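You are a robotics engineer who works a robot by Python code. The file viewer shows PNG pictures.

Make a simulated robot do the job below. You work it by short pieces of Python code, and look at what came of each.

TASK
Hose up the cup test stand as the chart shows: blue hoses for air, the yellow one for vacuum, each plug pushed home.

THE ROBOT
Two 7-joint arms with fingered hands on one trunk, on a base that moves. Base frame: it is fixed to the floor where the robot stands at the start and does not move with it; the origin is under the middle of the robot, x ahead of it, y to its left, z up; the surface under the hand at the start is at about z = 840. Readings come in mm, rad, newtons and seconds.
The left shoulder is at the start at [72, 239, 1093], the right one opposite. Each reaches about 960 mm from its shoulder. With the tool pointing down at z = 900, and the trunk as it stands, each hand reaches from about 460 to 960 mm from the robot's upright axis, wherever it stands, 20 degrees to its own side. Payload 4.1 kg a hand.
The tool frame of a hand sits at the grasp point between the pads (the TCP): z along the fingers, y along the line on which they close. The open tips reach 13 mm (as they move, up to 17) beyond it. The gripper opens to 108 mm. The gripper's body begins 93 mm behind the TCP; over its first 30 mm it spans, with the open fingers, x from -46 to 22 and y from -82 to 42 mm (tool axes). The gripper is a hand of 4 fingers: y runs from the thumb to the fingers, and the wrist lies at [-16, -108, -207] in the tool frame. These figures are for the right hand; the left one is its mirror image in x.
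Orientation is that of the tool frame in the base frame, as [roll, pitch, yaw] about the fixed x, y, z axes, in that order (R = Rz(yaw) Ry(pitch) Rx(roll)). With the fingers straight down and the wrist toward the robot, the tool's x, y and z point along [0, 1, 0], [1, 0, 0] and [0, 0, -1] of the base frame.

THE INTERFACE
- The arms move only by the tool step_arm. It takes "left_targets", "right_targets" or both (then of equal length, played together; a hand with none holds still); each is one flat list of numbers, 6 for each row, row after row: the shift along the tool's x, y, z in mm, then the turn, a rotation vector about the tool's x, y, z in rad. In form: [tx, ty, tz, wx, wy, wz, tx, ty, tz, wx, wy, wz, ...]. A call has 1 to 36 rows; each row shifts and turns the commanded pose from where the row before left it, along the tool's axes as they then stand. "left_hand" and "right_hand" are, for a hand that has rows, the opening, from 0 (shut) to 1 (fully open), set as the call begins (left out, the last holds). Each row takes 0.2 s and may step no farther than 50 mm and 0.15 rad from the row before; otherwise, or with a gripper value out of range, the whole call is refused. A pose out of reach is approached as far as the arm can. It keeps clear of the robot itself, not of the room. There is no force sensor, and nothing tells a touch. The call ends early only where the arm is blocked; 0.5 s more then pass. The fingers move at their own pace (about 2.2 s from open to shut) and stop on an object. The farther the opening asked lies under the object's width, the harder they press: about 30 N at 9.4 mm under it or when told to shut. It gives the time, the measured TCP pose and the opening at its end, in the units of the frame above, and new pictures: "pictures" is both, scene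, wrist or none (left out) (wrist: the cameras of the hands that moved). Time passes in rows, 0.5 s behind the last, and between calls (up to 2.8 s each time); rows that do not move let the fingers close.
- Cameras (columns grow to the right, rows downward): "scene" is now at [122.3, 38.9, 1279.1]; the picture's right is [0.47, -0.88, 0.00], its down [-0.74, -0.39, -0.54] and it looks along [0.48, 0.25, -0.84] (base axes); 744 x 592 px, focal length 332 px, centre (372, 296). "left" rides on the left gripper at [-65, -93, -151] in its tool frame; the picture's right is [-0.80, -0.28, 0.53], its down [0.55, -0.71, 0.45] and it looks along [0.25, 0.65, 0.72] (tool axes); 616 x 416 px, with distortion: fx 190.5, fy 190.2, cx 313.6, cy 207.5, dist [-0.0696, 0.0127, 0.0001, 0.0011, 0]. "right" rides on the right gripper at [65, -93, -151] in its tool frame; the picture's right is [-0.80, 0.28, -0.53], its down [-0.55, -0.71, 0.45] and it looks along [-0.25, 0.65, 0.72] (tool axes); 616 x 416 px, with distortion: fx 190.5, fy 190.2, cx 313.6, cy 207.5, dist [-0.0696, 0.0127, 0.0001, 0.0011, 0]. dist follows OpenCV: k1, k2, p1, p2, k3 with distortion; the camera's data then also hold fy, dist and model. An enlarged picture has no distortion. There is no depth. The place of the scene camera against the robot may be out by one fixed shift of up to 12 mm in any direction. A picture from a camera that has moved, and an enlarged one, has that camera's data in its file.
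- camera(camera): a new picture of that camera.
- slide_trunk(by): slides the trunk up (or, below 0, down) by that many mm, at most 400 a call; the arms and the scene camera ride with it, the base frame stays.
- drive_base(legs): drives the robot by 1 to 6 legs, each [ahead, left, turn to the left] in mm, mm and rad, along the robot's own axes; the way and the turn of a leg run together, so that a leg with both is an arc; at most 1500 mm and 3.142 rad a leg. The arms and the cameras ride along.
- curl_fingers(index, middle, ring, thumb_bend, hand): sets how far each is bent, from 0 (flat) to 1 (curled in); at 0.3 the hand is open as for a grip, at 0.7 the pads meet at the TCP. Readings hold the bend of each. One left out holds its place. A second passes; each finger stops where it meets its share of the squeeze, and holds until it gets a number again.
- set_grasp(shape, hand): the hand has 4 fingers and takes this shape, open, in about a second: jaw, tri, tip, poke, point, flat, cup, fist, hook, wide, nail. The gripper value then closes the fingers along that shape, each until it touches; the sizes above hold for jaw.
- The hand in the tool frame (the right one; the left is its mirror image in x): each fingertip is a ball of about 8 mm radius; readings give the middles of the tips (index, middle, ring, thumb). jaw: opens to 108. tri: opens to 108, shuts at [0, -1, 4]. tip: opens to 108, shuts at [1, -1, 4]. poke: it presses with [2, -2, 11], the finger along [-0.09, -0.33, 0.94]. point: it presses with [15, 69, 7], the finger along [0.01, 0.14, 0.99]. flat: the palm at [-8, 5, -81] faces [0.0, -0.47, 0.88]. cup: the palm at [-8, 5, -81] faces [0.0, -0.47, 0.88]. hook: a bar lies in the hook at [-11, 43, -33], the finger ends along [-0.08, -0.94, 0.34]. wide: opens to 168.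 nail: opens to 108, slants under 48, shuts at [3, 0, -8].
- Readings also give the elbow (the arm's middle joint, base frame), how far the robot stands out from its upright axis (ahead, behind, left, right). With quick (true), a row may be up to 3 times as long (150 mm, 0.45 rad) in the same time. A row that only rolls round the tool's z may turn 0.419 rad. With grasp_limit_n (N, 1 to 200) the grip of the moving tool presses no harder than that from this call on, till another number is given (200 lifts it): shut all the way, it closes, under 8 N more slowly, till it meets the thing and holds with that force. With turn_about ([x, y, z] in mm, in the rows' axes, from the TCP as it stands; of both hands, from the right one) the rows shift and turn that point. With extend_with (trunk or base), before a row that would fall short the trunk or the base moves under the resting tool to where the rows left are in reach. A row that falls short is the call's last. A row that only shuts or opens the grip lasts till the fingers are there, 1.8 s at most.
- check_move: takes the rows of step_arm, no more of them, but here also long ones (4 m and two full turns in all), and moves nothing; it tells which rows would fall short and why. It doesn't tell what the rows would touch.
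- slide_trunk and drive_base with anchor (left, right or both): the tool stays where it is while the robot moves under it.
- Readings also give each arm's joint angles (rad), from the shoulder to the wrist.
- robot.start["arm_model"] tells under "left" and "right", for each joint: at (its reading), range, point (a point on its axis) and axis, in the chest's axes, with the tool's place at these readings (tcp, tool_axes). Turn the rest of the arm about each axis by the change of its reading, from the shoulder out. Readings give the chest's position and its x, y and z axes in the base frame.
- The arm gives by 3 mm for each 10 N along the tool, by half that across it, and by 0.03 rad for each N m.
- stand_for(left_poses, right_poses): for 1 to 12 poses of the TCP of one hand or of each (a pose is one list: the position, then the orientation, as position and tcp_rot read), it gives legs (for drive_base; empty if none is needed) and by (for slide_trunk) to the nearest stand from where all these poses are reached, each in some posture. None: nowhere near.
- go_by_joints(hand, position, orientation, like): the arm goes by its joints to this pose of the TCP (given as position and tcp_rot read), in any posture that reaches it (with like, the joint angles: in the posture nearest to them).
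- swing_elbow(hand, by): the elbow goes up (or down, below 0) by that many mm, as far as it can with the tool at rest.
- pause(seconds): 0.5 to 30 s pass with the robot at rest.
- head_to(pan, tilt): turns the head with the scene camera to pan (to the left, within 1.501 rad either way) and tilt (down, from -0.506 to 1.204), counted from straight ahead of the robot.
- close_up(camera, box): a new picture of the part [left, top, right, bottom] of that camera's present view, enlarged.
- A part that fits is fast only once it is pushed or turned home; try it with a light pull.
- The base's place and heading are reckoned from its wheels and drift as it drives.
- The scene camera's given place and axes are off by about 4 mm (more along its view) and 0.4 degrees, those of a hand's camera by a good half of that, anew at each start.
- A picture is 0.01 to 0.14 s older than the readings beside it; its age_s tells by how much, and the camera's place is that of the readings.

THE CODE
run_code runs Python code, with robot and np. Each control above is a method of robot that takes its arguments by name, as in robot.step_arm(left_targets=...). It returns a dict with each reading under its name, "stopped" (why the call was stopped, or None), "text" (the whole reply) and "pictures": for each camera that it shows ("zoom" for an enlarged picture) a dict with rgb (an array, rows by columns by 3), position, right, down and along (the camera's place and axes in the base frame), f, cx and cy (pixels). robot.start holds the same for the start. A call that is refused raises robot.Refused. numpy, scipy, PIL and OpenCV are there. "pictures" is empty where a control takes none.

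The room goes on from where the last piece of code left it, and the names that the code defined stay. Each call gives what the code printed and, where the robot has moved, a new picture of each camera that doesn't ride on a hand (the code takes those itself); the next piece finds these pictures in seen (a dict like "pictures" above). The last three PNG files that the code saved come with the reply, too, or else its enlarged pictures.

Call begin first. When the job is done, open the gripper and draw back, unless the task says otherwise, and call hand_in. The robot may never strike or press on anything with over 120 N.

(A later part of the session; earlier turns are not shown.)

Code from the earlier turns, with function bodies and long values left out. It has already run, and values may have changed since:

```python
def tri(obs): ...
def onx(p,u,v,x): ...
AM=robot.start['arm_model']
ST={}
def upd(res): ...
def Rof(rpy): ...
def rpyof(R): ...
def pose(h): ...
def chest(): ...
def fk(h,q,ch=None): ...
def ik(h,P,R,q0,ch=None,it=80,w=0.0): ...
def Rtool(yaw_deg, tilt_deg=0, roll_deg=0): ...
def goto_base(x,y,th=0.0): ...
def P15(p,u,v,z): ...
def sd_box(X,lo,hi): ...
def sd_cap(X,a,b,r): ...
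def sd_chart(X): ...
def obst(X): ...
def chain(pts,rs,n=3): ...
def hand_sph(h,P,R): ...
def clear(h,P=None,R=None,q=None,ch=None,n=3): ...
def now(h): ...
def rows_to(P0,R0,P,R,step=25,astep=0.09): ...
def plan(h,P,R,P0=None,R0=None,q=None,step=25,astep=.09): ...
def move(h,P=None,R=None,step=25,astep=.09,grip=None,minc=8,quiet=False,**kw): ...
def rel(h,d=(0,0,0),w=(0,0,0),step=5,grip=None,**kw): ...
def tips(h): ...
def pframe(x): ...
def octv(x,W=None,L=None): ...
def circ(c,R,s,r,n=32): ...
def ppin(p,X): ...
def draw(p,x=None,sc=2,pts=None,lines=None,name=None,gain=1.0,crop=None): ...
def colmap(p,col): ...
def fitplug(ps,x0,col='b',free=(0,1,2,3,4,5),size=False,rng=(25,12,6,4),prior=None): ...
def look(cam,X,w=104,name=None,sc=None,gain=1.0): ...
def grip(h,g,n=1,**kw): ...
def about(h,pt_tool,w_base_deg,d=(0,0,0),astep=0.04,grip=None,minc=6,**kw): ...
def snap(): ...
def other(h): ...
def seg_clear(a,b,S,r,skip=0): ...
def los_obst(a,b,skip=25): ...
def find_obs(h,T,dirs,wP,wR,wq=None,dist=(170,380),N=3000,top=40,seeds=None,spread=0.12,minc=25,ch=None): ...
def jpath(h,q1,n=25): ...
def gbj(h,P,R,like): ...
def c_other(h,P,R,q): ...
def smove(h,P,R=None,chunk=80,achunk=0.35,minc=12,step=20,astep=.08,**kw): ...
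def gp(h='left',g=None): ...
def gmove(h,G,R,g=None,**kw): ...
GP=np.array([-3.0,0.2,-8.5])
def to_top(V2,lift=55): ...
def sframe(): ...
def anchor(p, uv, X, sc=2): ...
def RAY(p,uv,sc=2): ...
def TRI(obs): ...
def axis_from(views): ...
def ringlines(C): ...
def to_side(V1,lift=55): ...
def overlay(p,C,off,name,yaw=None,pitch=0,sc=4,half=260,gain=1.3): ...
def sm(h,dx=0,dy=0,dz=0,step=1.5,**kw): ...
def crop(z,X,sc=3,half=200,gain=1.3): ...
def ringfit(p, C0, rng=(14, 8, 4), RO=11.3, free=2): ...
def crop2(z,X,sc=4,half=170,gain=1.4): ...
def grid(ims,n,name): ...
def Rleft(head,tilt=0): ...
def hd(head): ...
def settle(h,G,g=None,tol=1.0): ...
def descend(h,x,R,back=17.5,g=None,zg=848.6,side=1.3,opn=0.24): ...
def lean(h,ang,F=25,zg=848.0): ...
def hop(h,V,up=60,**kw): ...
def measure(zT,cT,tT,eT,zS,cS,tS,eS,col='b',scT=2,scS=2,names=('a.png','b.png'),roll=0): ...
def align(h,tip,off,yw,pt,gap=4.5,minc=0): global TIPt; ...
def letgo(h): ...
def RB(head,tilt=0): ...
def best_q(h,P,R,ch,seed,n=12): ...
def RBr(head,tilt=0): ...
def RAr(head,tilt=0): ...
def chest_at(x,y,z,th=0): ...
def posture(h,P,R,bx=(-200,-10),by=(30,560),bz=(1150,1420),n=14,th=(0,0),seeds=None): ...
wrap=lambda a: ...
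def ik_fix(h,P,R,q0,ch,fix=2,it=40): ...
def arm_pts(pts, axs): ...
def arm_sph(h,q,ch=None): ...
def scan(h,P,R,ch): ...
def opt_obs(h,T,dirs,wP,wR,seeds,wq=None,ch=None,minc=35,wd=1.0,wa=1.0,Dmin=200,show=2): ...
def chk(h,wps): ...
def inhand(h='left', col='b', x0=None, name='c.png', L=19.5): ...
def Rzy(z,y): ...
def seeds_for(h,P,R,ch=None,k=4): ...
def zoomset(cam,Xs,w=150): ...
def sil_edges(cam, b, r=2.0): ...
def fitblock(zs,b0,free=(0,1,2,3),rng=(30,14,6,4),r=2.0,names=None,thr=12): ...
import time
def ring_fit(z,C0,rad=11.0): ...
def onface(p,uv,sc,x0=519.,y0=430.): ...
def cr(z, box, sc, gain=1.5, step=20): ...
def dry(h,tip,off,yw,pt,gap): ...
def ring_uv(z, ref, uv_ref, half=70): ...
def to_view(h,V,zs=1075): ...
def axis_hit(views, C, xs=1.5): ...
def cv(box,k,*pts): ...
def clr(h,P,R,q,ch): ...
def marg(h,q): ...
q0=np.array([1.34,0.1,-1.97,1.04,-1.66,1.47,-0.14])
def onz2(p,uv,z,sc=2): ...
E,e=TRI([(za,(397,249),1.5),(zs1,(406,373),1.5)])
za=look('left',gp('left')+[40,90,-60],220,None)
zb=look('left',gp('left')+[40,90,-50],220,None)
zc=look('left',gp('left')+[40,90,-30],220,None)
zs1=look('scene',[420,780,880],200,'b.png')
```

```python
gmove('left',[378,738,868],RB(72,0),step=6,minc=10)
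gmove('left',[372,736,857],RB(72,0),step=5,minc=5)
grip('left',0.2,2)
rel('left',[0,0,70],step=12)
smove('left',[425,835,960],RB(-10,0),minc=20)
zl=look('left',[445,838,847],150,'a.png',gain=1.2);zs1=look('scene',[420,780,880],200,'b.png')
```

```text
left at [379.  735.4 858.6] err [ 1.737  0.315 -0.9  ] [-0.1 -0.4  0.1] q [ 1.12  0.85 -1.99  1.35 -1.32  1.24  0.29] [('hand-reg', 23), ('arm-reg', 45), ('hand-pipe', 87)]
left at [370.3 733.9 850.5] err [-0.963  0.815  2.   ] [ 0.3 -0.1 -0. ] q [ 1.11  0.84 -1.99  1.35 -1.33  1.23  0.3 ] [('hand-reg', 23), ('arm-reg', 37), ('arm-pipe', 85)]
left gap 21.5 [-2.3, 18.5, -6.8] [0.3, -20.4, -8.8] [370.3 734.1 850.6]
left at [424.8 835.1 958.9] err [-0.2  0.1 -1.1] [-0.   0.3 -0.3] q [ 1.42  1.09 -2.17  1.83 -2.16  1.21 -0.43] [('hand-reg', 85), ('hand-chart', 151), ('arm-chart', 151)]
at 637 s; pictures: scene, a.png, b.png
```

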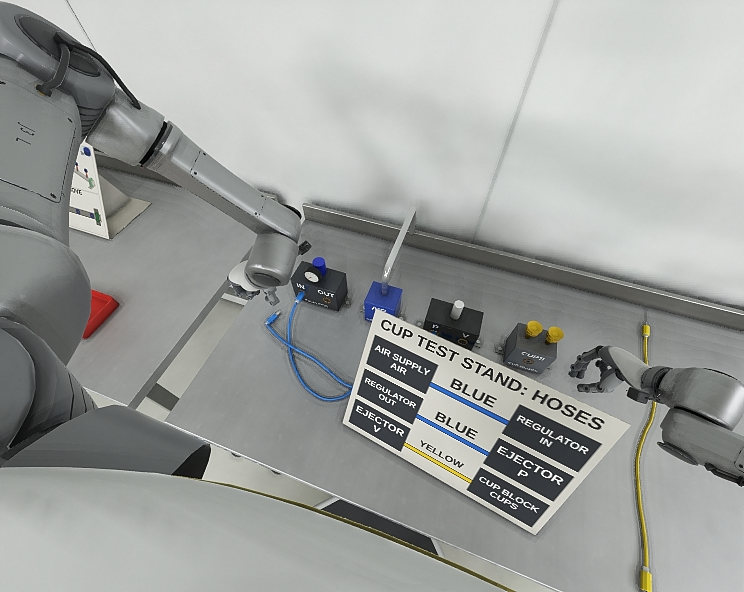

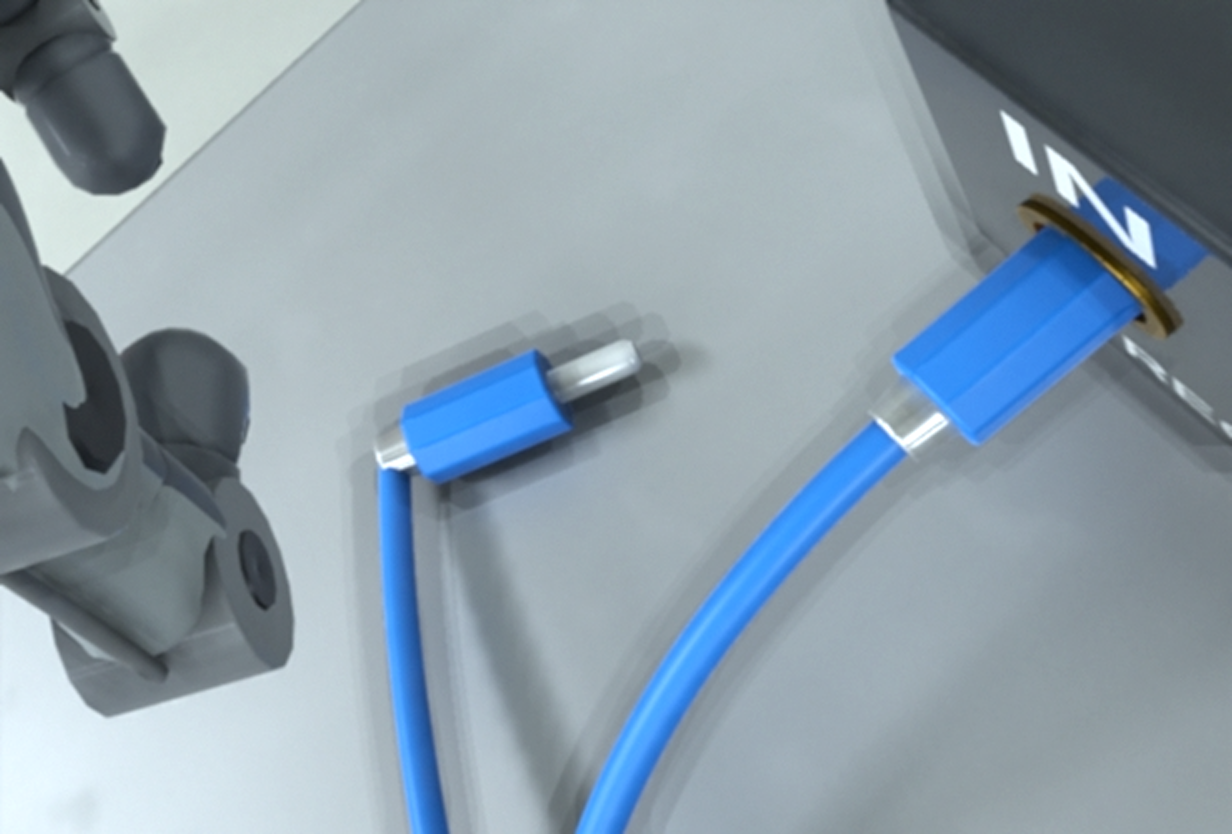

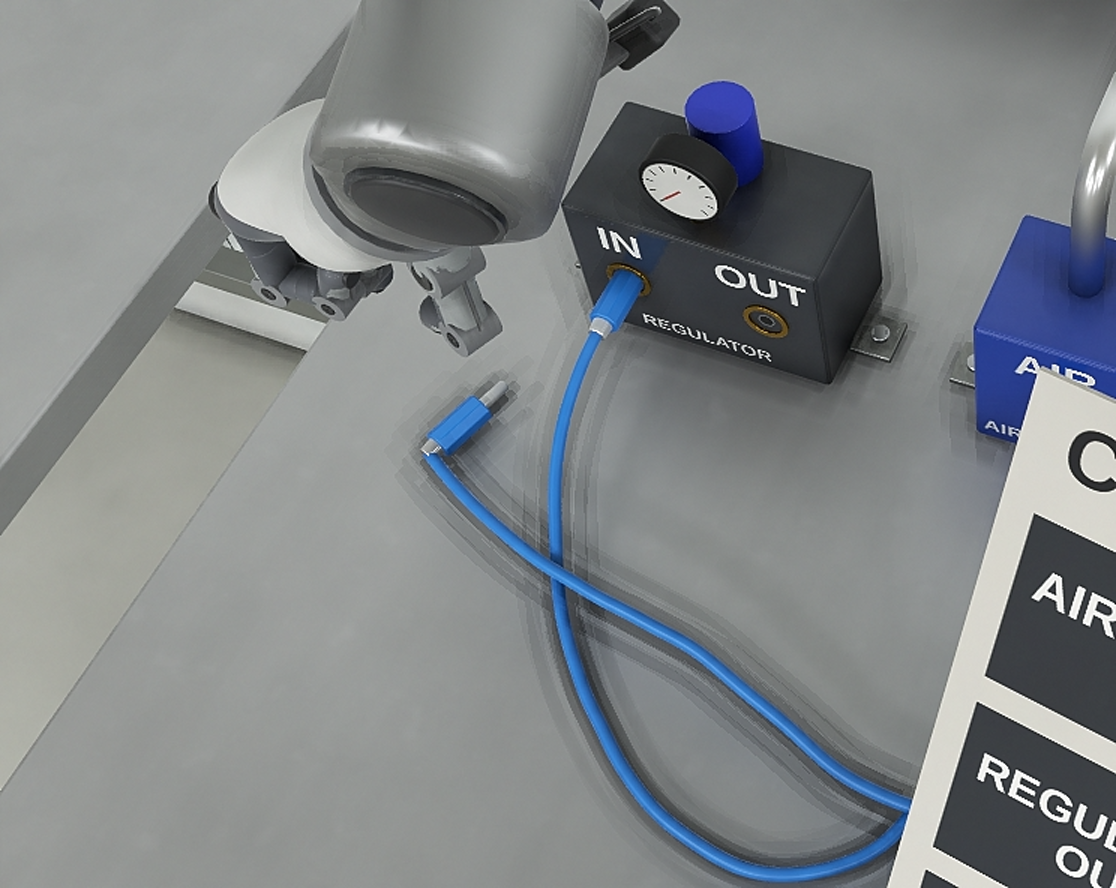

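```python
R_=RB(1,0);wP=np.array([472,720,884])-R_@GP
rng_=np.random.default_rng(1)
seedsR=[np.array(s) for s in ([.59,1.19,-1.38,1.78,.48,-.31,1.16],[0.27,0.59,-1.05,2.36,2.64,0.42,0.04],[-0.2,0.38,-1.11,2.32,2.62,0.35,-0.75],[1.65,0.48,-2.22,2.28,2.61,0.11,0.46],[.8,.3,-1.2,1.6,1.5,-1.0,0],[.8,.1,-1.6,1.4,1.0,-.6,0.5])]
for nm in ('W1','W2'):
    V=globals().get(nm)
    if V is not None:print(nm,V['P'].round(),V['q'].round(2),V['d'].round(2));seedsR.append(V['q'])
CAND={}
for by in (520,):
    ch=chest_at(-43,by,1410,0.016);wq,_=ik('left',wP,R_,q0,ch)
    for d in ([-.5,-.8,.3],[-.8,-.5,.3],[-.5,-.5,.7],[-.6,.7,.3],[-.5,.3,.8],[-.2,-.9,.4]):
        print(by,'dir',d);CAND[(by,tuple(d))]=opt_obs('right',[507,720,884],d,wP,R_,seedsR,wq=wq,ch=ch,minc=30,wd=.5,wa=1.0,show=2)
```

```text
W1 [ 576.  484. 1002.] [ 1.08  0.64 -1.    1.75 -2.37  1.29 -2.51] [-0.15 -0.73  0.67]
W2 [ 588.  660. 1021.] [ 1.37  0.02 -1.03  1.12 -2.57  1.66 -2.33] [-0.1  -0.15  0.98]
520 dir [-0.5, -0.8, 0.3]
3.94 [388.  12. 996.] z [ 0.17 -0.44 -0.88] y [-0.11  0.88 -0.46] q [ 1.4   1.57 -2.31  1.72 -1.02  0.5   1.32] d [-0.24 -0.91  0.35] 811 {'cl': 29, 'c2': 332, 'own': 21, 'lw': 5, 'lo': 2, 'px': array([ 41., -36.])}
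4.38 [ 243.  647. 1056.] z [0.14 0.77 0.63] y [ 0.85  0.24 -0.48] q [-0.36  0.26 -0.79  1.94  2.61 -0.32 -0.2 ] d [-0.75 -0.56  0.36] 445 {'cl': 54, 'c2': 114, 'own': 23, 'lw': 5, 'lo': 27, 'px': array([ 15., -26.])}
520 dir [-0.8, -0.5, 0.3]
0.15 [296. 743. 955.] z [0.38 0.85 0.38] y [ 0.39  0.23 -0.89] q [ 0.11  0.24 -1.17  1.77  2.61  0.35  0.49] d [-0.79 -0.5   0.35] 316 {'cl': 29, 'c2': 112, 'own': 39, 'lw': 6, 'lo': 45, 'px': array([-25., -29.])}
0.27 [160. 634. 891.] z [-0.63  0.56 -0.55] y [ 0.7   0.71 -0.09] q [ 1.19  0.23 -2.29  2.02  2.34  0.73  0.01] d [-0.8  -0.49  0.36] 426 {'cl': 29, 'c2': 170, 'own': 21, 'lw': 6, 'lo': 47, 'px': array([ 40., -36.])}
520 dir [-0.5, -0.5, 0.7]
1.07 [ 242.  702. 1054.] z [-0.33  0.94  0.02] y [ 0.84  0.3  -0.46] q [ 0.92  0.48 -1.73  2.21  2.62  0.72  0.25] d [-0.64 -0.43  0.64] 417 {'cl': 29, 'c2': 86, 'own': 21, 'lw': 6, 'lo': 44, 'px': array([ 23., -30.])}
1.1 [ 308.  695. 1181.] z [0.37 0.67 0.64] y [ 0.71  0.24 -0.66] q [-0.11  0.18 -0.97  2.23  2.59  0.39  0.11] d [-0.63 -0.44  0.64] 447 {'cl': 112, 'c2': 75, 'own': 30, 'lw': 6, 'lo': 43, 'px': array([ 25., -36.])}
520 dir [-0.6, 0.7, 0.3]
12.87 [221. 923. 887.] z [ 0.04  0.91 -0.41] y [ 1.   -0.03  0.03] q [ 0.23 -0.22 -1.45  1.3   2.21  0.73 -0.61] d [-0.93  0.22  0.29] 415 {'cl': 29, 'c2': 178, 'own': 21, 'lw': 4, 'lo': 61, 'px': array([ 41., -36.])}
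12.88 [227. 923. 887.] z [ 0.05  0.92 -0.4 ] y [ 1.   -0.04  0.03] q [ 0.24 -0.22 -1.45  1.29  2.19  0.73 -0.57] d [-0.93  0.22  0.29] 409 {'cl': 29, 'c2': 172, 'own': 21, 'lw': 4, 'lo': 61, 'px': array([ 41., -36.])}
520 dir [-0.5, 0.3, 0.8]
13.42 [ 235.  744. 1228.] z [0.14 0.82 0.56] y [ 0.9   0.13 -0.41] q [-0.17  0.1  -1.07  2.26  2.61  0.35 -0.45] d [-0.68 -0.29  0.67] 512 {'cl': 167, 'c2': 76, 'own': 21, 'lw': 5, 'lo': 47, 'px': array([ 41., -36.])}
13.43 [ 246.  770. 1153.] z [-0.05  0.92  0.4 ] y [ 0.88  0.22 -0.41] q [ 0.27  0.25 -1.26  2.17  2.53  0.55 -0.1 ] d [-0.68 -0.29  0.67] 449 {'cl': 86, 'c2': 120, 'own': 23, 'lw': 5, 'lo': 47, 'px': array([ 39., -36.])}
520 dir [-0.2, -0.9, 0.4]
0.53 [ 572.  279. 1066.] z [ 0.5   0.11 -0.86] y [0.51 0.76 0.4 ] q [ 0.34  1.13 -0.83  2.04  0.31 -0.34  0.38] d [-0.18 -0.87  0.45] 560 {'cl': 29, 'c2': 255, 'own': 39, 'lw': 7, 'lo': 28, 'px': array([-43., -36.])}
13.39 [176. 594. 954.] z [-0.75  0.39 -0.54] y [ 0.6   0.75 -0.29] q [ 1.46  0.29 -2.29  2.19  2.46  0.53  0.16] d [-0.68 -0.51  0.53] 432 {'cl': 29, 'c2': 122, 'own': 22, 'lw': 4, 'lo': 44, 'px': array([ 39., -36.])}
at 637 s; pictures: none, as the robot has not moved
```

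```python
ch=chest();wq,_=ik('left',wP,R_,q0,ch)
sd2=[o['q'] for k in CAND for o in CAND[k]][:8]
for d in ([-.75,-.55,.35],[-.62,-.45,.64],[-.68,-.28,.68],[-.2,-.9,.4]):
    print('dir',d);CAND[(400,tuple(d))]=opt_obs('right',[509,720,884],d,wP,R_,sd2+[CAND[(520,(-.2,-.9,.4))][0]['q']],wq=wq,ch=ch,minc=35,wd=.7,wa=1.0,show=3)
```

```text
dir [-0.75, -0.55, 0.35]
0.17 [ 285.  722. 1010.] z [0.08 0.79 0.61] y [ 0.75  0.35 -0.56] q [-0.08 -0.15 -0.87  1.35  2.56 -0.33 -0.2 ] d [-0.77 -0.53  0.35] 345 {'cl': 36, 'c2': 89, 'own': 38, 'lw': 6, 'lo': 35, 'px': array([  7., -36.])}
0.36 [212. 651. 939.] z [0.02 1.   0.07] y [ 0.78  0.03 -0.63] q [ 0.1   0.22 -1.29  1.8   2.61  0.48 -0.24] d [-0.77 -0.53  0.36] 431 {'cl': 34, 'c2': 179, 'own': 39, 'lw': 6, 'lo': 36, 'px': array([-11., -28.])}
0.4 [157. 631. 919.] z [-0.62  0.69 -0.37] y [ 0.76  0.64 -0.08] q [ 1.26 -0.09 -2.32  1.83  2.33  0.93  0.4 ] d [-0.77 -0.53  0.36] 442 {'cl': 34, 'c2': 173, 'own': 24, 'lw': 6, 'lo': 36, 'px': array([ 35., -36.])}
dir [-0.62, -0.45, 0.64]
0.36 [ 204.  671. 1009.] z [-0.66  0.68 -0.33] y [ 0.75  0.56 -0.35] q [ 1.64 -0.12 -2.17  1.93  2.61  0.8   0.75] d [-0.65 -0.42  0.63] 416 {'cl': 50, 'c2': 88, 'own': 21, 'lw': 6, 'lo': 43, 'px': array([ 33., -32.])}
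0.42 [189. 592. 982.] z [-0.74  0.24 -0.63] y [ 0.6   0.67 -0.44] q [-0.02 -0.15 -0.94  1.99  0.46 -1.69  0.68] d [-0.65 -0.42  0.63] 435 {'cl': 43, 'c2': 94, 'own': 23, 'lw': 6, 'lo': 43, 'px': array([ 36., -34.])}
0.55 [ 306.  749. 1100.] z [-0.11  0.81  0.57] y [ 0.9   0.33 -0.3 ] q [ 0.08 -0.16 -0.91  1.46  2.61 -0.25 -0.41] d [-0.68 -0.44  0.58] 354 {'cl': 34, 'c2': 59, 'own': 21, 'lw': 6, 'lo': 45, 'px': array([ 41., -36.])}
dir [-0.68, -0.28, 0.68]
0.19 [257. 767. 998.] z [-0.46  0.88 -0.12] y [ 0.84  0.39 -0.38] q [ 1.35 -0.15 -2.01  1.6   2.61  0.75  0.73] d [-0.7  -0.3   0.65] 347 {'cl': 36, 'c2': 74, 'own': 23, 'lw': 6, 'lo': 45, 'px': array([ 36., -35.])}
0.27 [219. 622. 950.] z [-0.67  0.15 -0.72] y [ 0.67  0.53 -0.52] q [ 0.18 -0.15 -1.08  1.81  0.38 -1.64  0.92] d [-0.7  -0.3   0.65] 388 {'cl': 34, 'c2': 74, 'own': 26, 'lw': 6, 'lo': 45, 'px': array([ 32., -35.])}
1.18 [ 301.  774. 1081.] z [-0.16  0.87  0.47] y [ 0.91  0.32 -0.28] q [ 0.16 -0.16 -0.96  1.41  2.61 -0.17 -0.46] d [-0.71 -0.38  0.6 ] 346 {'cl': 34, 'c2': 63, 'own': 21, 'lw': 10, 'lo': 46, 'px': array([ 42., -36.])}
dir [-0.2, -0.9, 0.4]
0.91 [478. 311. 977.] z [-0.02  0.01 -1.  ] y [0.02 1.   0.01] q [ 1.29  0.88 -1.99  1.63 -0.67  0.32  1.76] d [-0.16 -0.89  0.43] 567 {'cl': 35, 'c2': 193, 'own': 21, 'lw': 10, 'lo': 27, 'px': array([  9., -20.])}
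0.98 [429. 219. 953.] z [-0.42  0.36 -0.83] y [ 0.91  0.22 -0.36] q [ 0.5   1.03 -0.9   1.75 -1.88  0.87 -2.5 ] d [-0.18 -0.88  0.44] 587 {'cl': 34, 'c2': 337, 'own': 39, 'lw': 9, 'lo': 28, 'px': array([-47., -35.])}
1.05 [ 558.  267. 1083.] z [ 0.47  0.29 -0.83] y [0.42 0.75 0.51] q [ 0.4   0.97 -0.89  2.08  0.32 -0.36  0.37] d [-0.18 -0.88  0.44] 602 {'cl': 34, 'c2': 274, 'own': 39, 'lw': 9, 'lo': 28, 'px': array([-40., -23.])}
at 637 s; pictures: none, as the robot has not moved
```

```python
P,R=pose('right');smove('right',[P[0],P[1]-20,1150],R,minc=15);smove('right',[430,60,1250],R,minc=20)
rel('left',[0,0,40],step=15)
goto_base(-43,520,0.016)
smove('left',[425,840,950],RB(-8,0),minc=20)
zl=look('left',[440,845,847],104,None)
x0=np.r_[onz2(zl,(616,416),847.5),-8,0,0]
draw(zl,name='a.png',gain=1.2)
print(ST['chest position'])
```

```text
right at [ 517.    77.1 1149.3] err [-0.7  1.6 -0.7] [0. 0. 0.] q [ 1.13  1.61 -1.53  2.22  1.1  -0.48  0.92] [('hand-chart', 138), ('hand-cup', 191), ('arm-chart', 218)]
right at [ 429.1   62.9 1251.4] err [-0.9  2.9  1.4] [-0.2 -0.   0.2] q [ 1.26  1.95 -1.41  2.49  1.48 -0.61  0.73] [('hand-chart', 170), ('hand-gus', 275), ('hand-cup', 305)]
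base [-46.1, 523.3, 0.017]
left at [424.6 839.4 948.8] err [-0.4 -0.6 -1.2] [-0.   0.   0.1] q [ 1.4   0.84 -2.06  1.83 -2.05  1.39 -0.24] [('hand-reg', 82), ('hand-chart', 151), ('arm-chart', 151)]
[-37.3, 523.7, 1411.4]
at 650 s; pictures: scene, a.png
```

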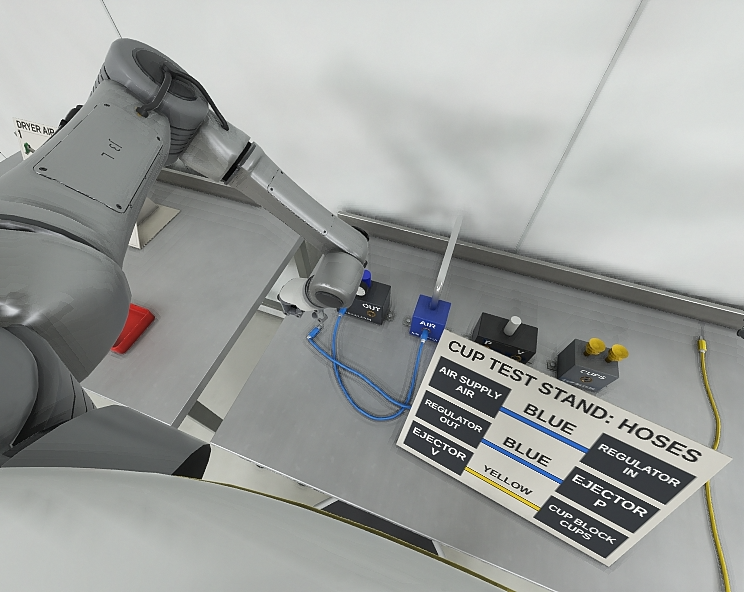

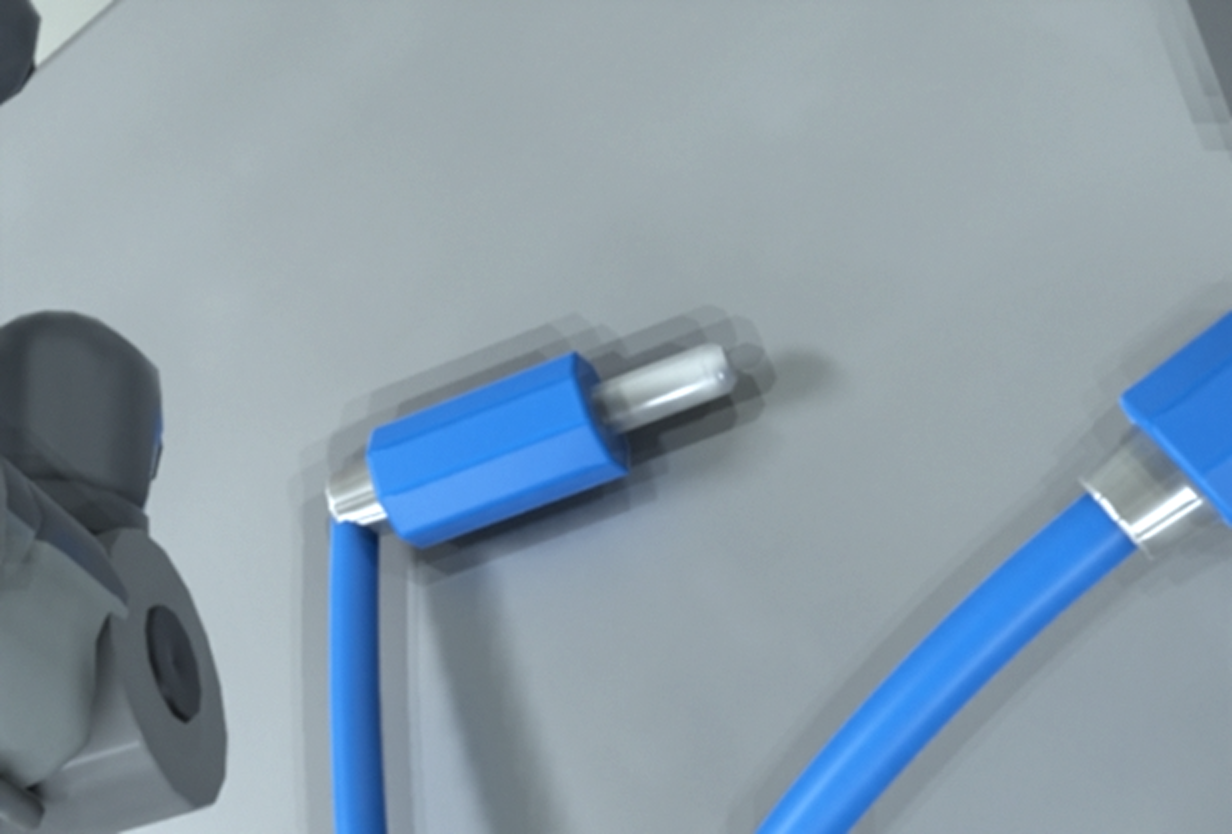

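```python
x0=np.r_[onz2(zl,(604,410),847.5),-8,0,0]
xf,r_,n_=fitplug([zl],x0,free=(0,1,3),rng=(20,10,5,3));print(x0,xf,r_,n_)
draw(zl,xf,name='a.png',gain=1.2)
R=RB(xf[3],0);G=xf[:3]-18*hd(xf[3]);G[2]=848.6;q,e=ik('left',G-R@GP,R,ST['left_joint angles']);print(marg('left',q),clr('left',G-R@GP,R,q,chest()))
```

```text
[439.947 844.504 847.5    -8.      0.      0.   ] [439.378 844.367 847.5   -16.66    0.      0.   ] 0.5355204367351646 78
0.45 [('hand-table', 0), ('hand-reg', 41), ('arm-reg', 78), ('hand-air', 132)]
at 650 s; pictures: a.png
```

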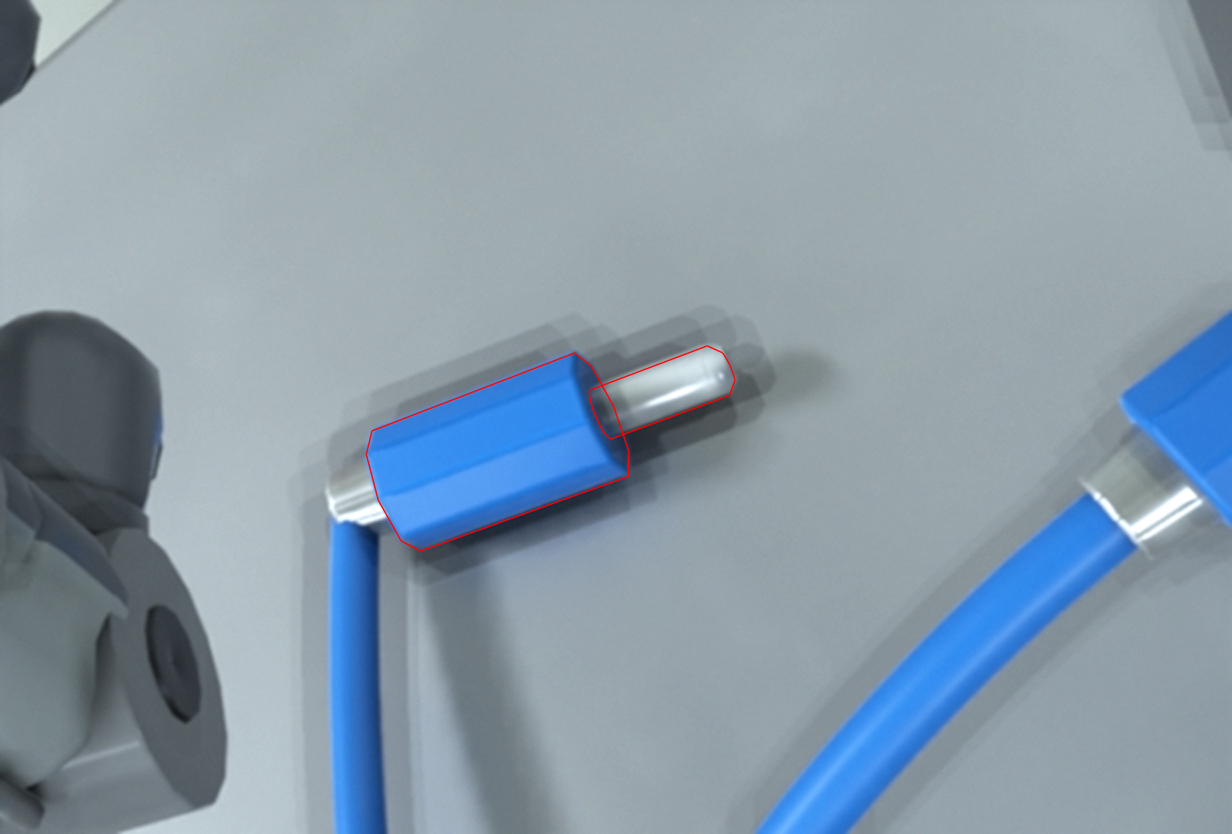

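```python
R=RB(xf[3]+2,0)
G=descend('left',xf,R,back=17.5,zg=848.4,side=0.5,opn=0.24)
za=look('left',gp('left')+[8,0,0],104,None)
grip('left',0.0,2,grasp_limit_n=5)
zb=look('left',gp('left')+[8,0,0],104,None)
grid([draw(z,sc=1,gain=1.3) for z in (za,zb)],2,'a.png')
```

```text
target [422.487 848.9   848.4  ] at [422.953 849.034 849.4  ] [-2.1, 20.7, -7.9] [0.2, -21.2, -9.2] [('hand-reg', 37), ('arm-reg', 79), ('hand-air', 131)]
left gap 10.5 [-2.0, 13.7, -7.9] [-0.9, -12.8, -7.4] [419.7 850.  840.9]
at 657 s; pictures: scene, a.png
```

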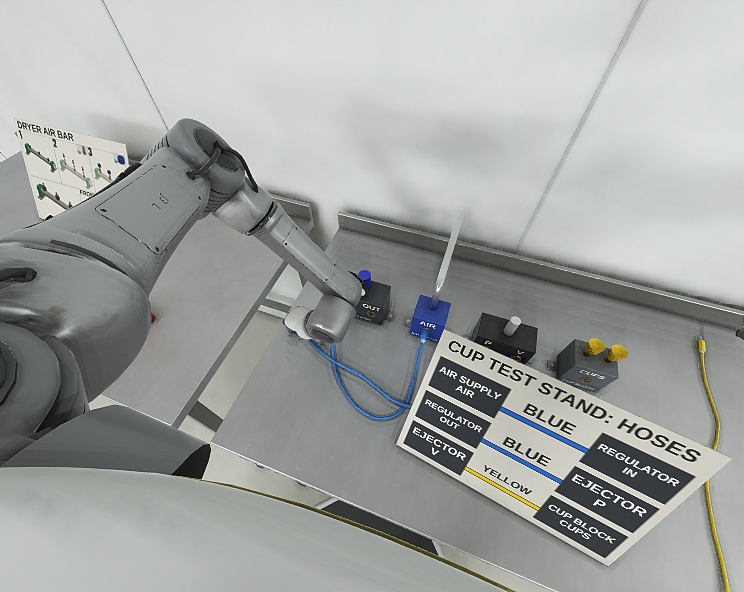

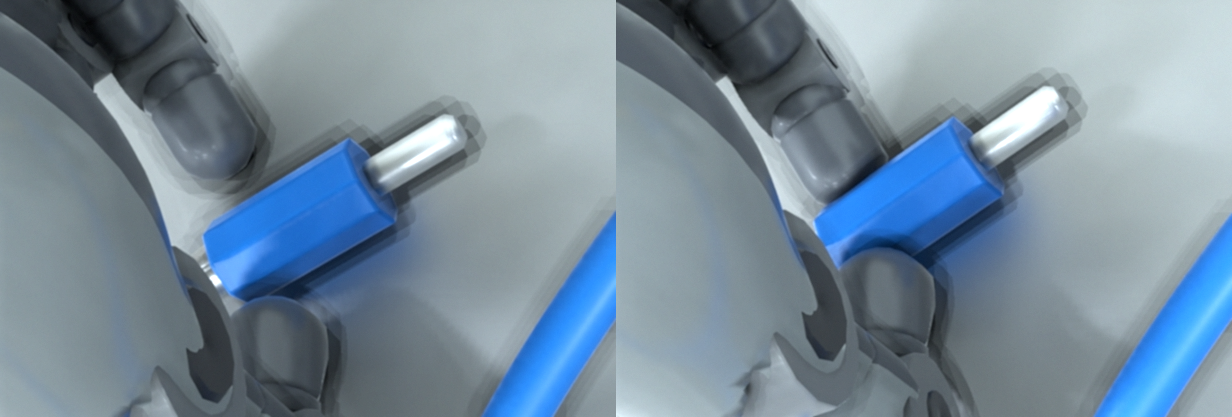

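```python
rel('left',[0,0,16],step=8)
grip('left',0.0,1,grasp_limit_n=12);grip('left',0.0,2,grasp_limit_n=28)
rel('left',[0,0,60],step=10)
z1,x1=inhand('left',name='a.png')
```

```text
left gap 10.0 [-2.3, 13.4, -8.3] [-2.5, -12.3, -8.9] [420.4 848.8 856.3]
left gap 10.0 [-3.3, 12.0, -7.8] [-2.7, -11.0, -10.2] [420.4 848.8 856.2]
fit (array([440.564, 847.911, 925.499,  -2.343, -19.024,  36.316]), np.float64(0.092122095976697), 90) tool front [-22.841   3.428  -9.604] pitch rel -19.4 yaw rel 11.8
at 661 s; pictures: scene, a.png
```

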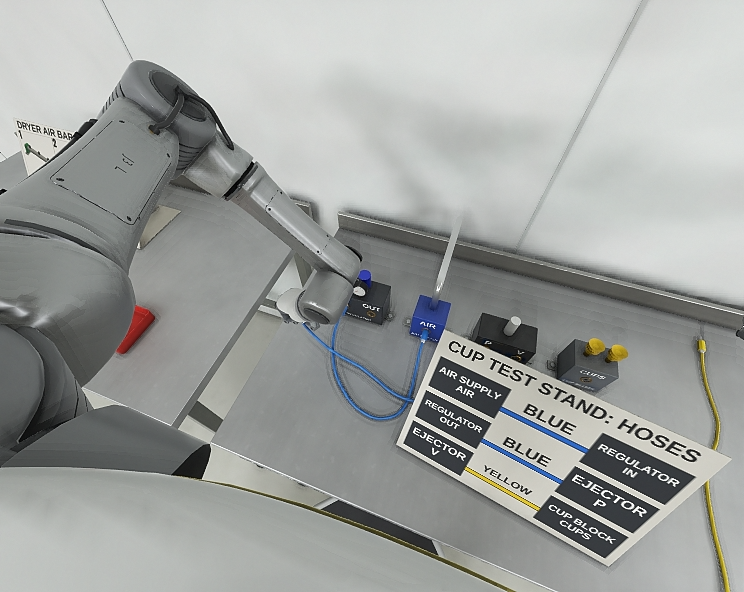

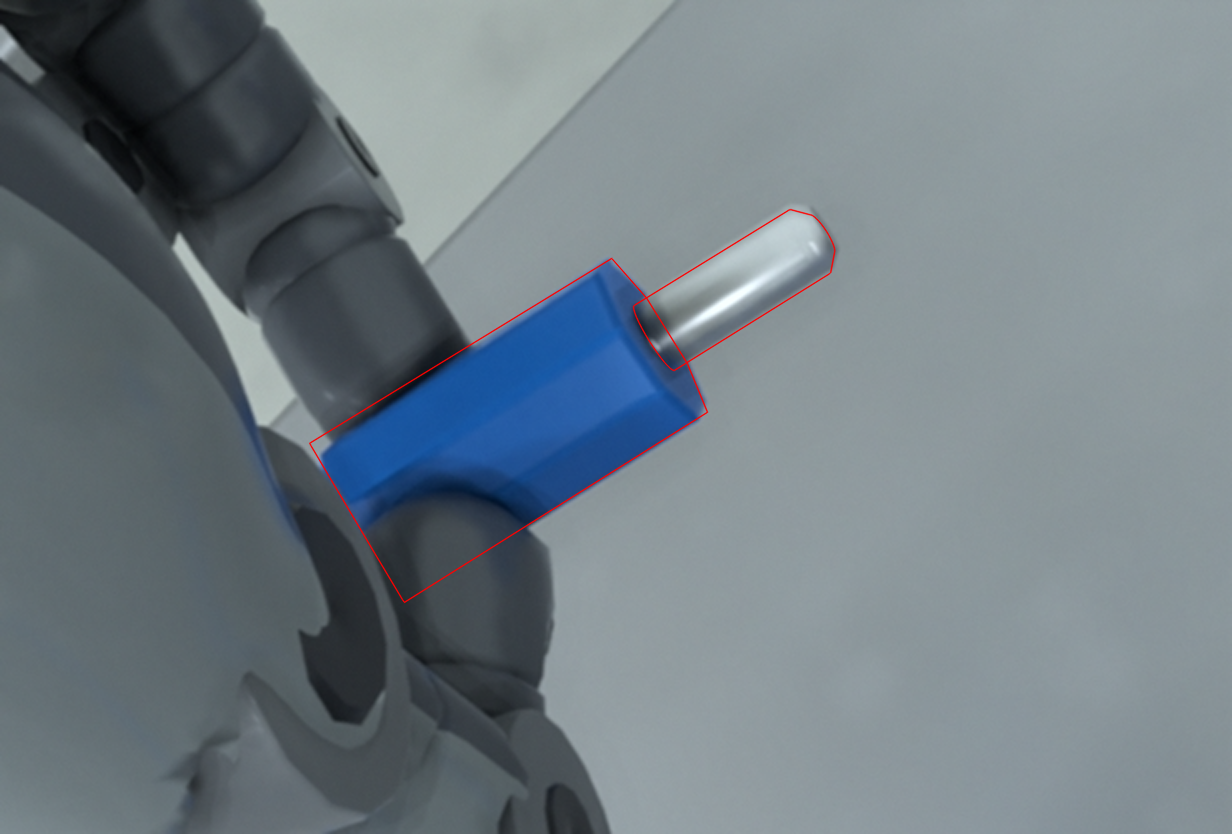

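```python
gmove('left',[440,790,935],RB(-6,0),step=10,minc=12)
gmove('left',[455,722,930],RB(1,0),step=10,minc=12)
gmove('left',[462,720,886],RB(1,0),step=8,minc=12)
zs1=look('scene',[420,700,880],220,'b.png')
z1=look('left',gp('left')+[30,0,0],150,'a.png',gain=1.3)
```

```text
left at [437.3 789.1 925.1] err [ 0.304 -1.015 -1.4  ] [ 0.1 -0.  -0.1] q [ 1.35  0.7  -2.01  1.71 -2.    1.42 -0.22] [('hand-reg', 62), ('arm-chart', 94), ('hand-chart', 95)]
left at [451.  723.4 922. ] err [-1.004  1.652  0.5  ] [-0.4 -0.1  0.1] q [ 1.34  0.56 -1.92  1.56 -1.87  1.5  -0.16] [('arm-chart', 32), ('hand-chart', 37), ('hand-reg', 49)]
left at [462.1 717.8 876.9] err [ 3.096 -1.948 -0.6  ] [0.2 0.2 0.1] q [ 1.27  0.48 -1.94  1.4  -1.9   1.46 -0.22] [('hand-pipe', 24), ('arm-chart', 25), ('hand-chart', 32)]
at 667 s; pictures: scene, b.png, a.png
```

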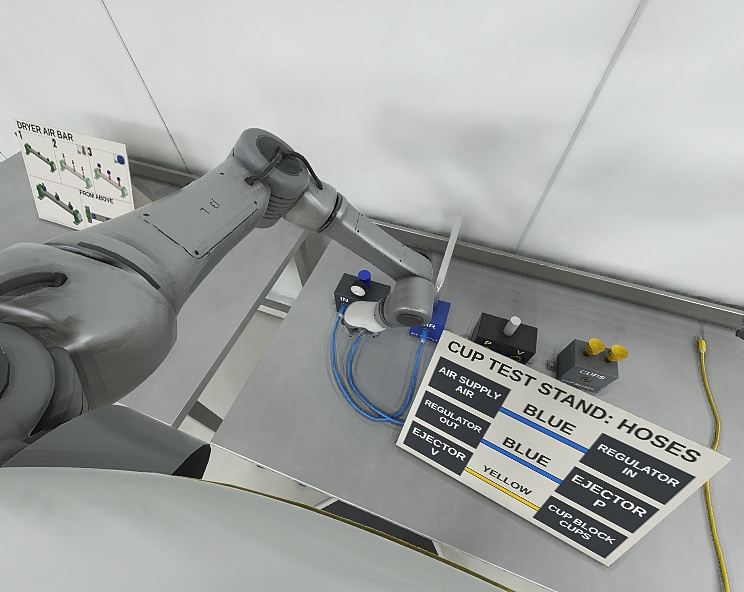

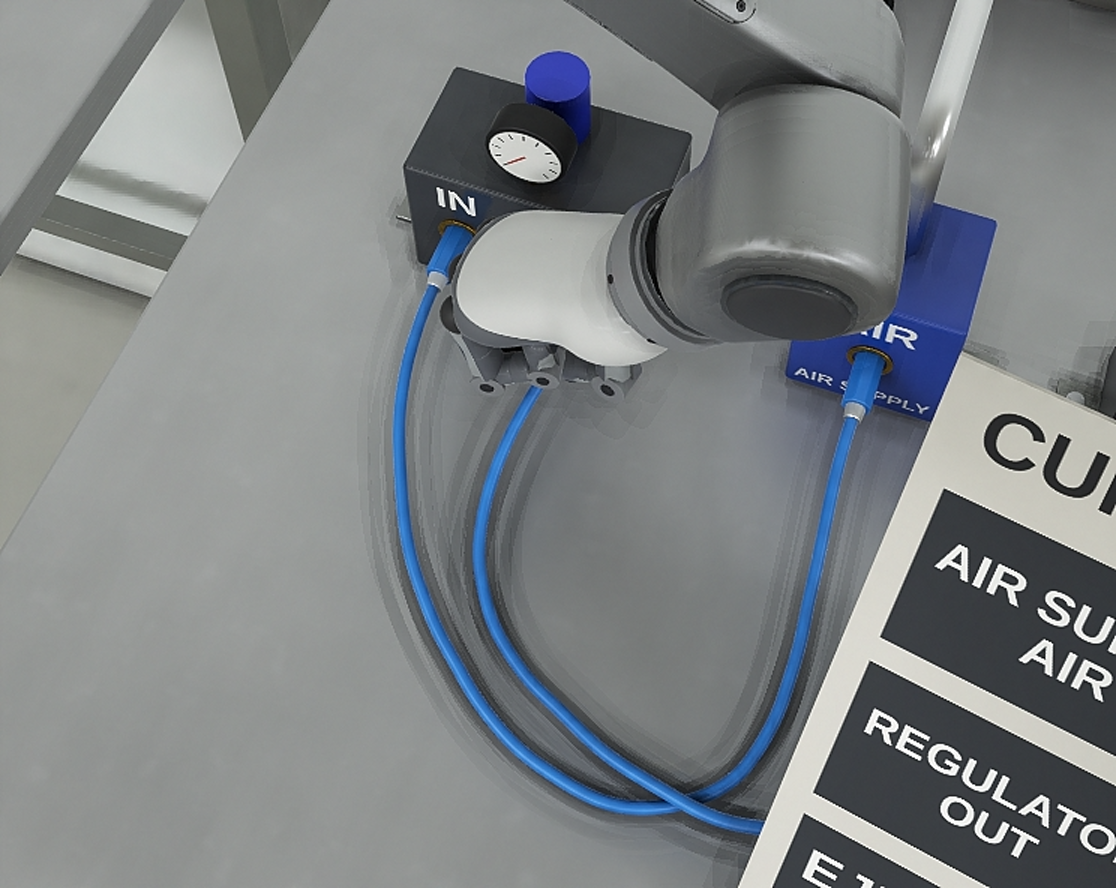

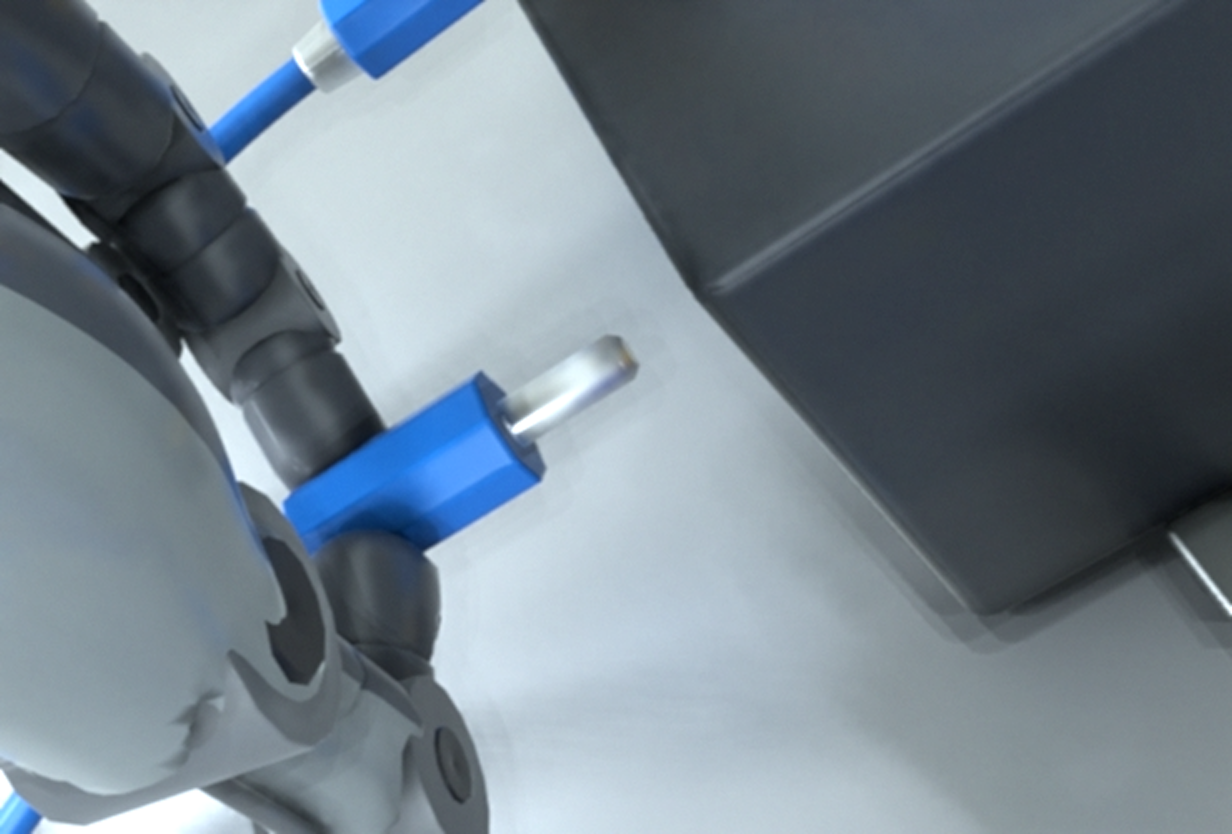

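```python
wP,wR=pose('left');wq=np.array(ST['left_joint angles']);wP2=wP+[8,0,0]
sA=np.array([0.11,.24,-1.17,1.77,2.61,.35,.49]);sB=np.array([.27,.25,-1.26,2.17,2.53,.55,-.1])
VA=opt_obs('right',[509,720,884],[-.77,-.55,.33],wP2,wR,[sA,sB],minc=45,wd=.7,show=2)[0]
VB=opt_obs('right',[509,720,884],[-.68,-.28,.68],wP2,wR,[sA,sB],minc=45,wd=.7,show=2)[0]
print(pose('right')[0],ST['right_joint angles'])
```

```text
0.16 [279. 730. 977.] z [0.25 0.86 0.45] y [ 0.39  0.34 -0.86] q [ 0.25  0.34 -1.33  1.86  2.39  0.35  0.84] d [-0.76 -0.54  0.37] 327 {'cl': 44, 'c2': 128, 'own': 39, 'lw': 6, 'lo': 32, 'px': array([-23., -35.])}
0.34 [212. 670. 956.] z [0.03 0.98 0.2 ] y [ 0.65  0.13 -0.75] q [ 0.16  0.51 -1.33  2.02  2.61  0.4   0.12] d [-0.76 -0.53  0.37] 413 {'cl': 45, 'c2': 181, 'own': 39, 'lw': 6, 'lo': 34, 'px': array([-15., -33.])}
0.23 [ 365.  776. 1080.] z [0.61 0.66 0.43] y [ 0.38  0.23 -0.9 ] q [ 0.12  0.03 -1.06  1.91  2.61  0.69  0.5 ] d [-0.68 -0.33  0.66] 337 {'cl': 97, 'c2': 60, 'own': 39, 'lw': 6, 'lo': 44, 'px': array([ -4., -36.])}
0.32 [ 293.  770. 1094.] z [0.05 0.93 0.37] y [ 0.8   0.18 -0.57] q [ 0.29  0.25 -1.21  2.02  2.61  0.51  0.02] d [-0.67 -0.33  0.66] 386 {'cl': 80, 'c2': 92, 'own': 29, 'lw': 6, 'lo': 44, 'px': array([ 27., -36.])}
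[ 428.7  185.5 1250.7] [1.227, 1.95, -1.375, 2.496, 1.466, -0.606, 0.744]
at 667 s; pictures: none, as the robot has not moved
```

```python
for Ps in ([280,560,1230],[270,620,1150],[300,450,1280]):
    qs,e=ik('right',np.array(Ps,float),VA['R'],VA['q']);print(Ps,qs.round(2),round(float(e),3),marg('right',qs),clr('right',np.array(Ps,float),VA['R'],qs,chest()),int(c_other('right',np.array(Ps,float),VA['R'],qs)),jpath('right',qs))
```

```text
[280, 560, 1230] [ 0.65  0.99 -1.28  2.49  2.84  0.76  0.87] 0.537 0.02 [('arm-chart', 95), ('hand-chart', 110), ('hand-gus', 140), ('arm-gus', 152)] 113 ([('hand-chart', -15), ('hand-gus', 40), ('arm-chart', 55)], 54)
[270, 620, 1150] [ 0.48  0.7  -1.34  2.49  2.76  0.7   0.72] 0.0 0.02 [('arm-chart', 66), ('hand-chart', 92), ('arm-gus', 95), ('hand-gus', 117)] 88 ([('hand-chart', 19), ('arm-chart', 42), ('hand-gus', 61)], 49)
[300, 450, 1280] [ 0.22  1.58 -0.62  2.49  2.84  0.27  1.18] 0.773 0.02 [('arm-chart', 103), ('hand-chart', 120), ('arm-gus', 167), ('hand-gus', 176)] 189 ([('hand-chart', 50), ('arm-chart', 103), ('hand-gus', 133)], 257)
at 667 s; pictures: none, as the robot has not moved
```

```python
def jseg(h,qa,qb,n=14):
    o=other(h);OP,OR_=pose(o);S1,r1=hand_sph(o,OP,OR_);S2,r2=arm_sph(o,ST[o+'_joint angles']);OS=np.vstack([S1,S2]);Or=np.r_[r1,r2]
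    w=999;w2=999;Ps=[]
    for t in np.linspace(0,1,n):
        q=qa+(qb-qa)*t;P,R,_,_=fk(h,q);Ps.append(P)
        S,r=hand_sph(h,P,R);A,ar=arm_sph(h,q);X=np.vstack([S,A]);xr=np.r_[r,ar]
        w=min(w,min((v-xr).min() for v in obst(X).values()))
        w2=min(w2,(np.linalg.norm(X[:,None]-OS[None],axis=2)-xr[:,None]-Or[None]).min())
    Ps=np.array(Ps);sink=min(Ps[0,2],Ps[-1,2])-Ps[:,2].min();d=Ps[-1]-Ps[0];d/=max(np.linalg.norm(d),1e-6);v=Ps-Ps[0];dev=np.linalg.norm(v-np.outer(v@d,d),axis=1).max()
    return int(w),int(w2),int(sink),int(dev)
def via(h,qb,n=120,sig=.35,seed=0):
    qa=np.array(ST[h+'_joint angles']);lim=np.array(AM[h]['range']);g=np.random.default_rng(seed);best=[]
    c=(qa+qb)/2
    for k in range(n):
        if k and k%40==0:c=best[0][1];sig*=.6
        qm=np.clip(c+g.normal(0,sig,7),lim[:,0]+.15,lim[:,1]-.15);a=jseg(h,qa,qm,10);b=jseg(h,qm,qb,10)
        P=fk(h,qm)[0];near=P[0]-ST['chest position'][0]
        s=min(a[0],b[0],a[1]-10,b[1]-10,100)+.1*min(a[0],150)+.05*min(a[1],150)-2*max(a[2]-25,0)-2*max(b[2]-25,0)-max(a[3]-150,0)-max(b[3]-150,0)-max(330-near,0)
        best.append((s,qm,a,b,P));best.sort(key=lambda t:-t[0])
    print(round(best[0][0]),best[0][1].round(2),best[0][2:]);return best[0][1]
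qm=via('right',VB['q'])
print(jseg('right',VB['q'],VA['q']))
```

```text
22 [ 1.43  0.94 -1.48  2.34  2.47 -0.08  0.26] ((137, 105, 11, 44), (3, 23, 0, 53), array([ 314.605,  614.497, 1268.273]))
(44, 52, 0, 8)
at 667 s; pictures: none, as the robot has not moved
```

```python
for t in np.linspace(0,1,6):
    q=qm+(VB['q']-qm)*t;P,R,_,_=fk('right',q);print(round(t,1),P.round(),clr('right',P,R,q,chest())[:2],int(c_other('right',P,R,q)))
print()
for dP in ([0,-100,150],[0,-200,200],[30,-300,220],[-20,-150,120]):
    P=VB['P']+dP;q,e=ik('right',P,VB['R'],VB['q']);print(P.round(),q.round(2),round(float(e),3),jseg('right',np.array(ST['right_joint angles']),q),jseg('right',q,VB['q']))
```

```text
0.0 [ 315.  614. 1268.] [('hand-chart', 157), ('arm-chart', 161)] 105
0.2 [ 316.  671. 1243.] [('arm-chart', 74), ('hand-chart', 86)] 55
0.4 [ 324.  718. 1219.] [('arm-chart', 31), ('hand-chart', 38)] 27
0.6 [ 341.  752. 1189.] [('arm-chart', 7), ('arm-gus', 40)] 25
0.8 [ 359.  770. 1144.] [('arm-chart', 58), ('arm-gus', 66)] 54
1.0 [ 365.  776. 1080.] [('hand-chart', 97), ('arm-chart', 125)] 52

[ 365.  676. 1230.] [ 0.56  0.3  -1.12  2.44  2.84  1.28  0.71] 0.035 (11, 50, 0, 61) (18, 46, 0, 15)
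[ 365.  576. 1280.] [ 0.81  0.67 -1.12  2.49  2.84  1.42  0.96] 0.516 (54, 69, 0, 97) (5, -41, 0, 26)
[ 395.  476. 1300.] [ 1.35  1.22 -1.59  2.49  2.84  1.21  1.56] 0.764 (126, 234, 0, 96) (-33, -51, 0, 61)
[ 345.  626. 1200.] [ 0.33  0.42 -1.06  2.49  2.84  1.11  0.6 ] 0.04 (41, 25, 0, 50) (67, 23, 0, 12)
at 667 s; pictures: none, as the robot has not moved
```

```python
t0=time.time()
qm=via('right',VA['q'],n=240,sig=.45,seed=1);print(time.time()-t0)
qm2=via('right',VA['q'],n=240,sig=.45,seed=2)
```

```text
29 [ 2.    0.67 -1.6   2.36  1.97 -1.48  1.24] ((127, 148, 11, 51), (9, 29, 0, 140), array([ 316.137,  445.112, 1262.667]))
9.745500564575195
-1 [ 1.06  0.93 -1.51  2.36  2.32  0.07  0.15] ((34, 47, 0, 38), (0, 6, 0, 17), array([ 290.659,  592.71 , 1168.226]))
at 667 s; pictures: none, as the robot has not moved
```

```python
def mkfree(h,mc=35,mo=45):
    o=other(h);OP,OR_=pose(o);S1,r1=hand_sph(o,OP,OR_);S2,r2=arm_sph(o,ST[o+'_joint angles']);OS=np.vstack([S1,S2]);Or=np.r_[r1,r2];cp=np.array(ST['chest position'])
    def free(q):
        P,R,_,_=fk(h,q);S,r=hand_sph(h,P,R);A,ar=arm_sph(h,q);X=np.vstack([S,A]);xr=np.r_[r,ar]
        if min((v-xr).min() for v in obst(X).values())<mc:return False
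        if (np.linalg.norm(X[:,None]-OS[None],axis=2)-xr[:,None]-Or[None]).min()<mo:return False
        return (np.linalg.norm((S-cp)[:,:2],axis=1)-r).min()>150
    return free
def rrt(h,qb,mc=35,mo=45,seed=0,T=60):
    free=mkfree(h,mc,mo);qa=np.array(ST[h+'_joint angles']);lim=np.array(AM[h]['range']);g=np.random.default_rng(seed)
    lo=np.maximum(np.minimum(qa,qb)-.7,lim[:,0]+.08);hi=np.minimum(np.maximum(qa,qb)+.7,lim[:,1]-.08)
    W=np.array([1,1,.7,.7,.35,.35,.25])
    def ok(a,b):
        n=int(np.ceil(np.linalg.norm((b-a)*W)/.05));return all(free(a+(b-a)*k/n) for k in range(1,n+1))
    Ta=[[qa],[-1]];Tb=[[np.array(qb)],[-1]];t0=time.time();sw=False
    def ext(T_,q):
        i=int(np.argmin(np.linalg.norm((np.array(T_[0])-q)*W,axis=1)));a=T_[0][i];d=np.linalg.norm((q-a)*W);b=q if d<.3 else a+(q-a)*.3/d
        if not ok(a,b):return None
        T_[0].append(b);T_[1].append(i);return d<.3
    def back(T_):
        i=len(T_[0])-1;o=[]
        while i>=0:o.append(T_[0][i]);i=T_[1][i]
        return o
    while time.time()-t0<T:
        if ext(Ta,g.uniform(lo,hi)) is not None:
            while True:
                r=ext(Tb,Ta[0][-1])
                if r is None:break
                if r:
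                    p=back(Ta)[::-1]+back(Tb)[1:]
                    if sw:p=p[::-1]
                    for _ in range(3):
                        i=0;o=[p[0]]
                        while i<len(p)-1:
                            j=len(p)-1
                            while j>i+1 and not ok(p[i],p[j]):j-=1
                            o.append(p[j]);i=j
                        p=o
                    for a,b in zip(p[:-1],p[1:]):print(b.round(2),fk(h,b)[0].round(),jseg(h,a,b))
                    return p
        Ta,Tb=Tb,Ta;sw=not sw
    print('none')
path=rrt('right',VA['q'],mc=38)
```

```text
[ 0.93  0.61 -1.1   2.24  1.96 -0.81  0.41] [ 227.  625. 1195.] (52, 56, 37, 83)
[ 1.06  0.06 -1.54  1.9   1.37 -0.11  0.65] [ 141.  865. 1166.] (52, 48, 0, 32)
[ 1.06 -0.16 -1.71  1.75  1.56 -0.3   0.87] [  12.  862. 1070.] (49, 73, 0, 6)
[ 0.77 -0.18 -1.76  1.76  1.5  -0.41  0.8 ] [ -71.  838. 1053.] (39, 90, 0, 4)
[ 0.25  0.34 -1.33  1.86  2.39  0.35  0.84] [279. 730. 977.] (42, 113, 0, 93)
at 667 s; pictures: none, as the robot has not moved
```

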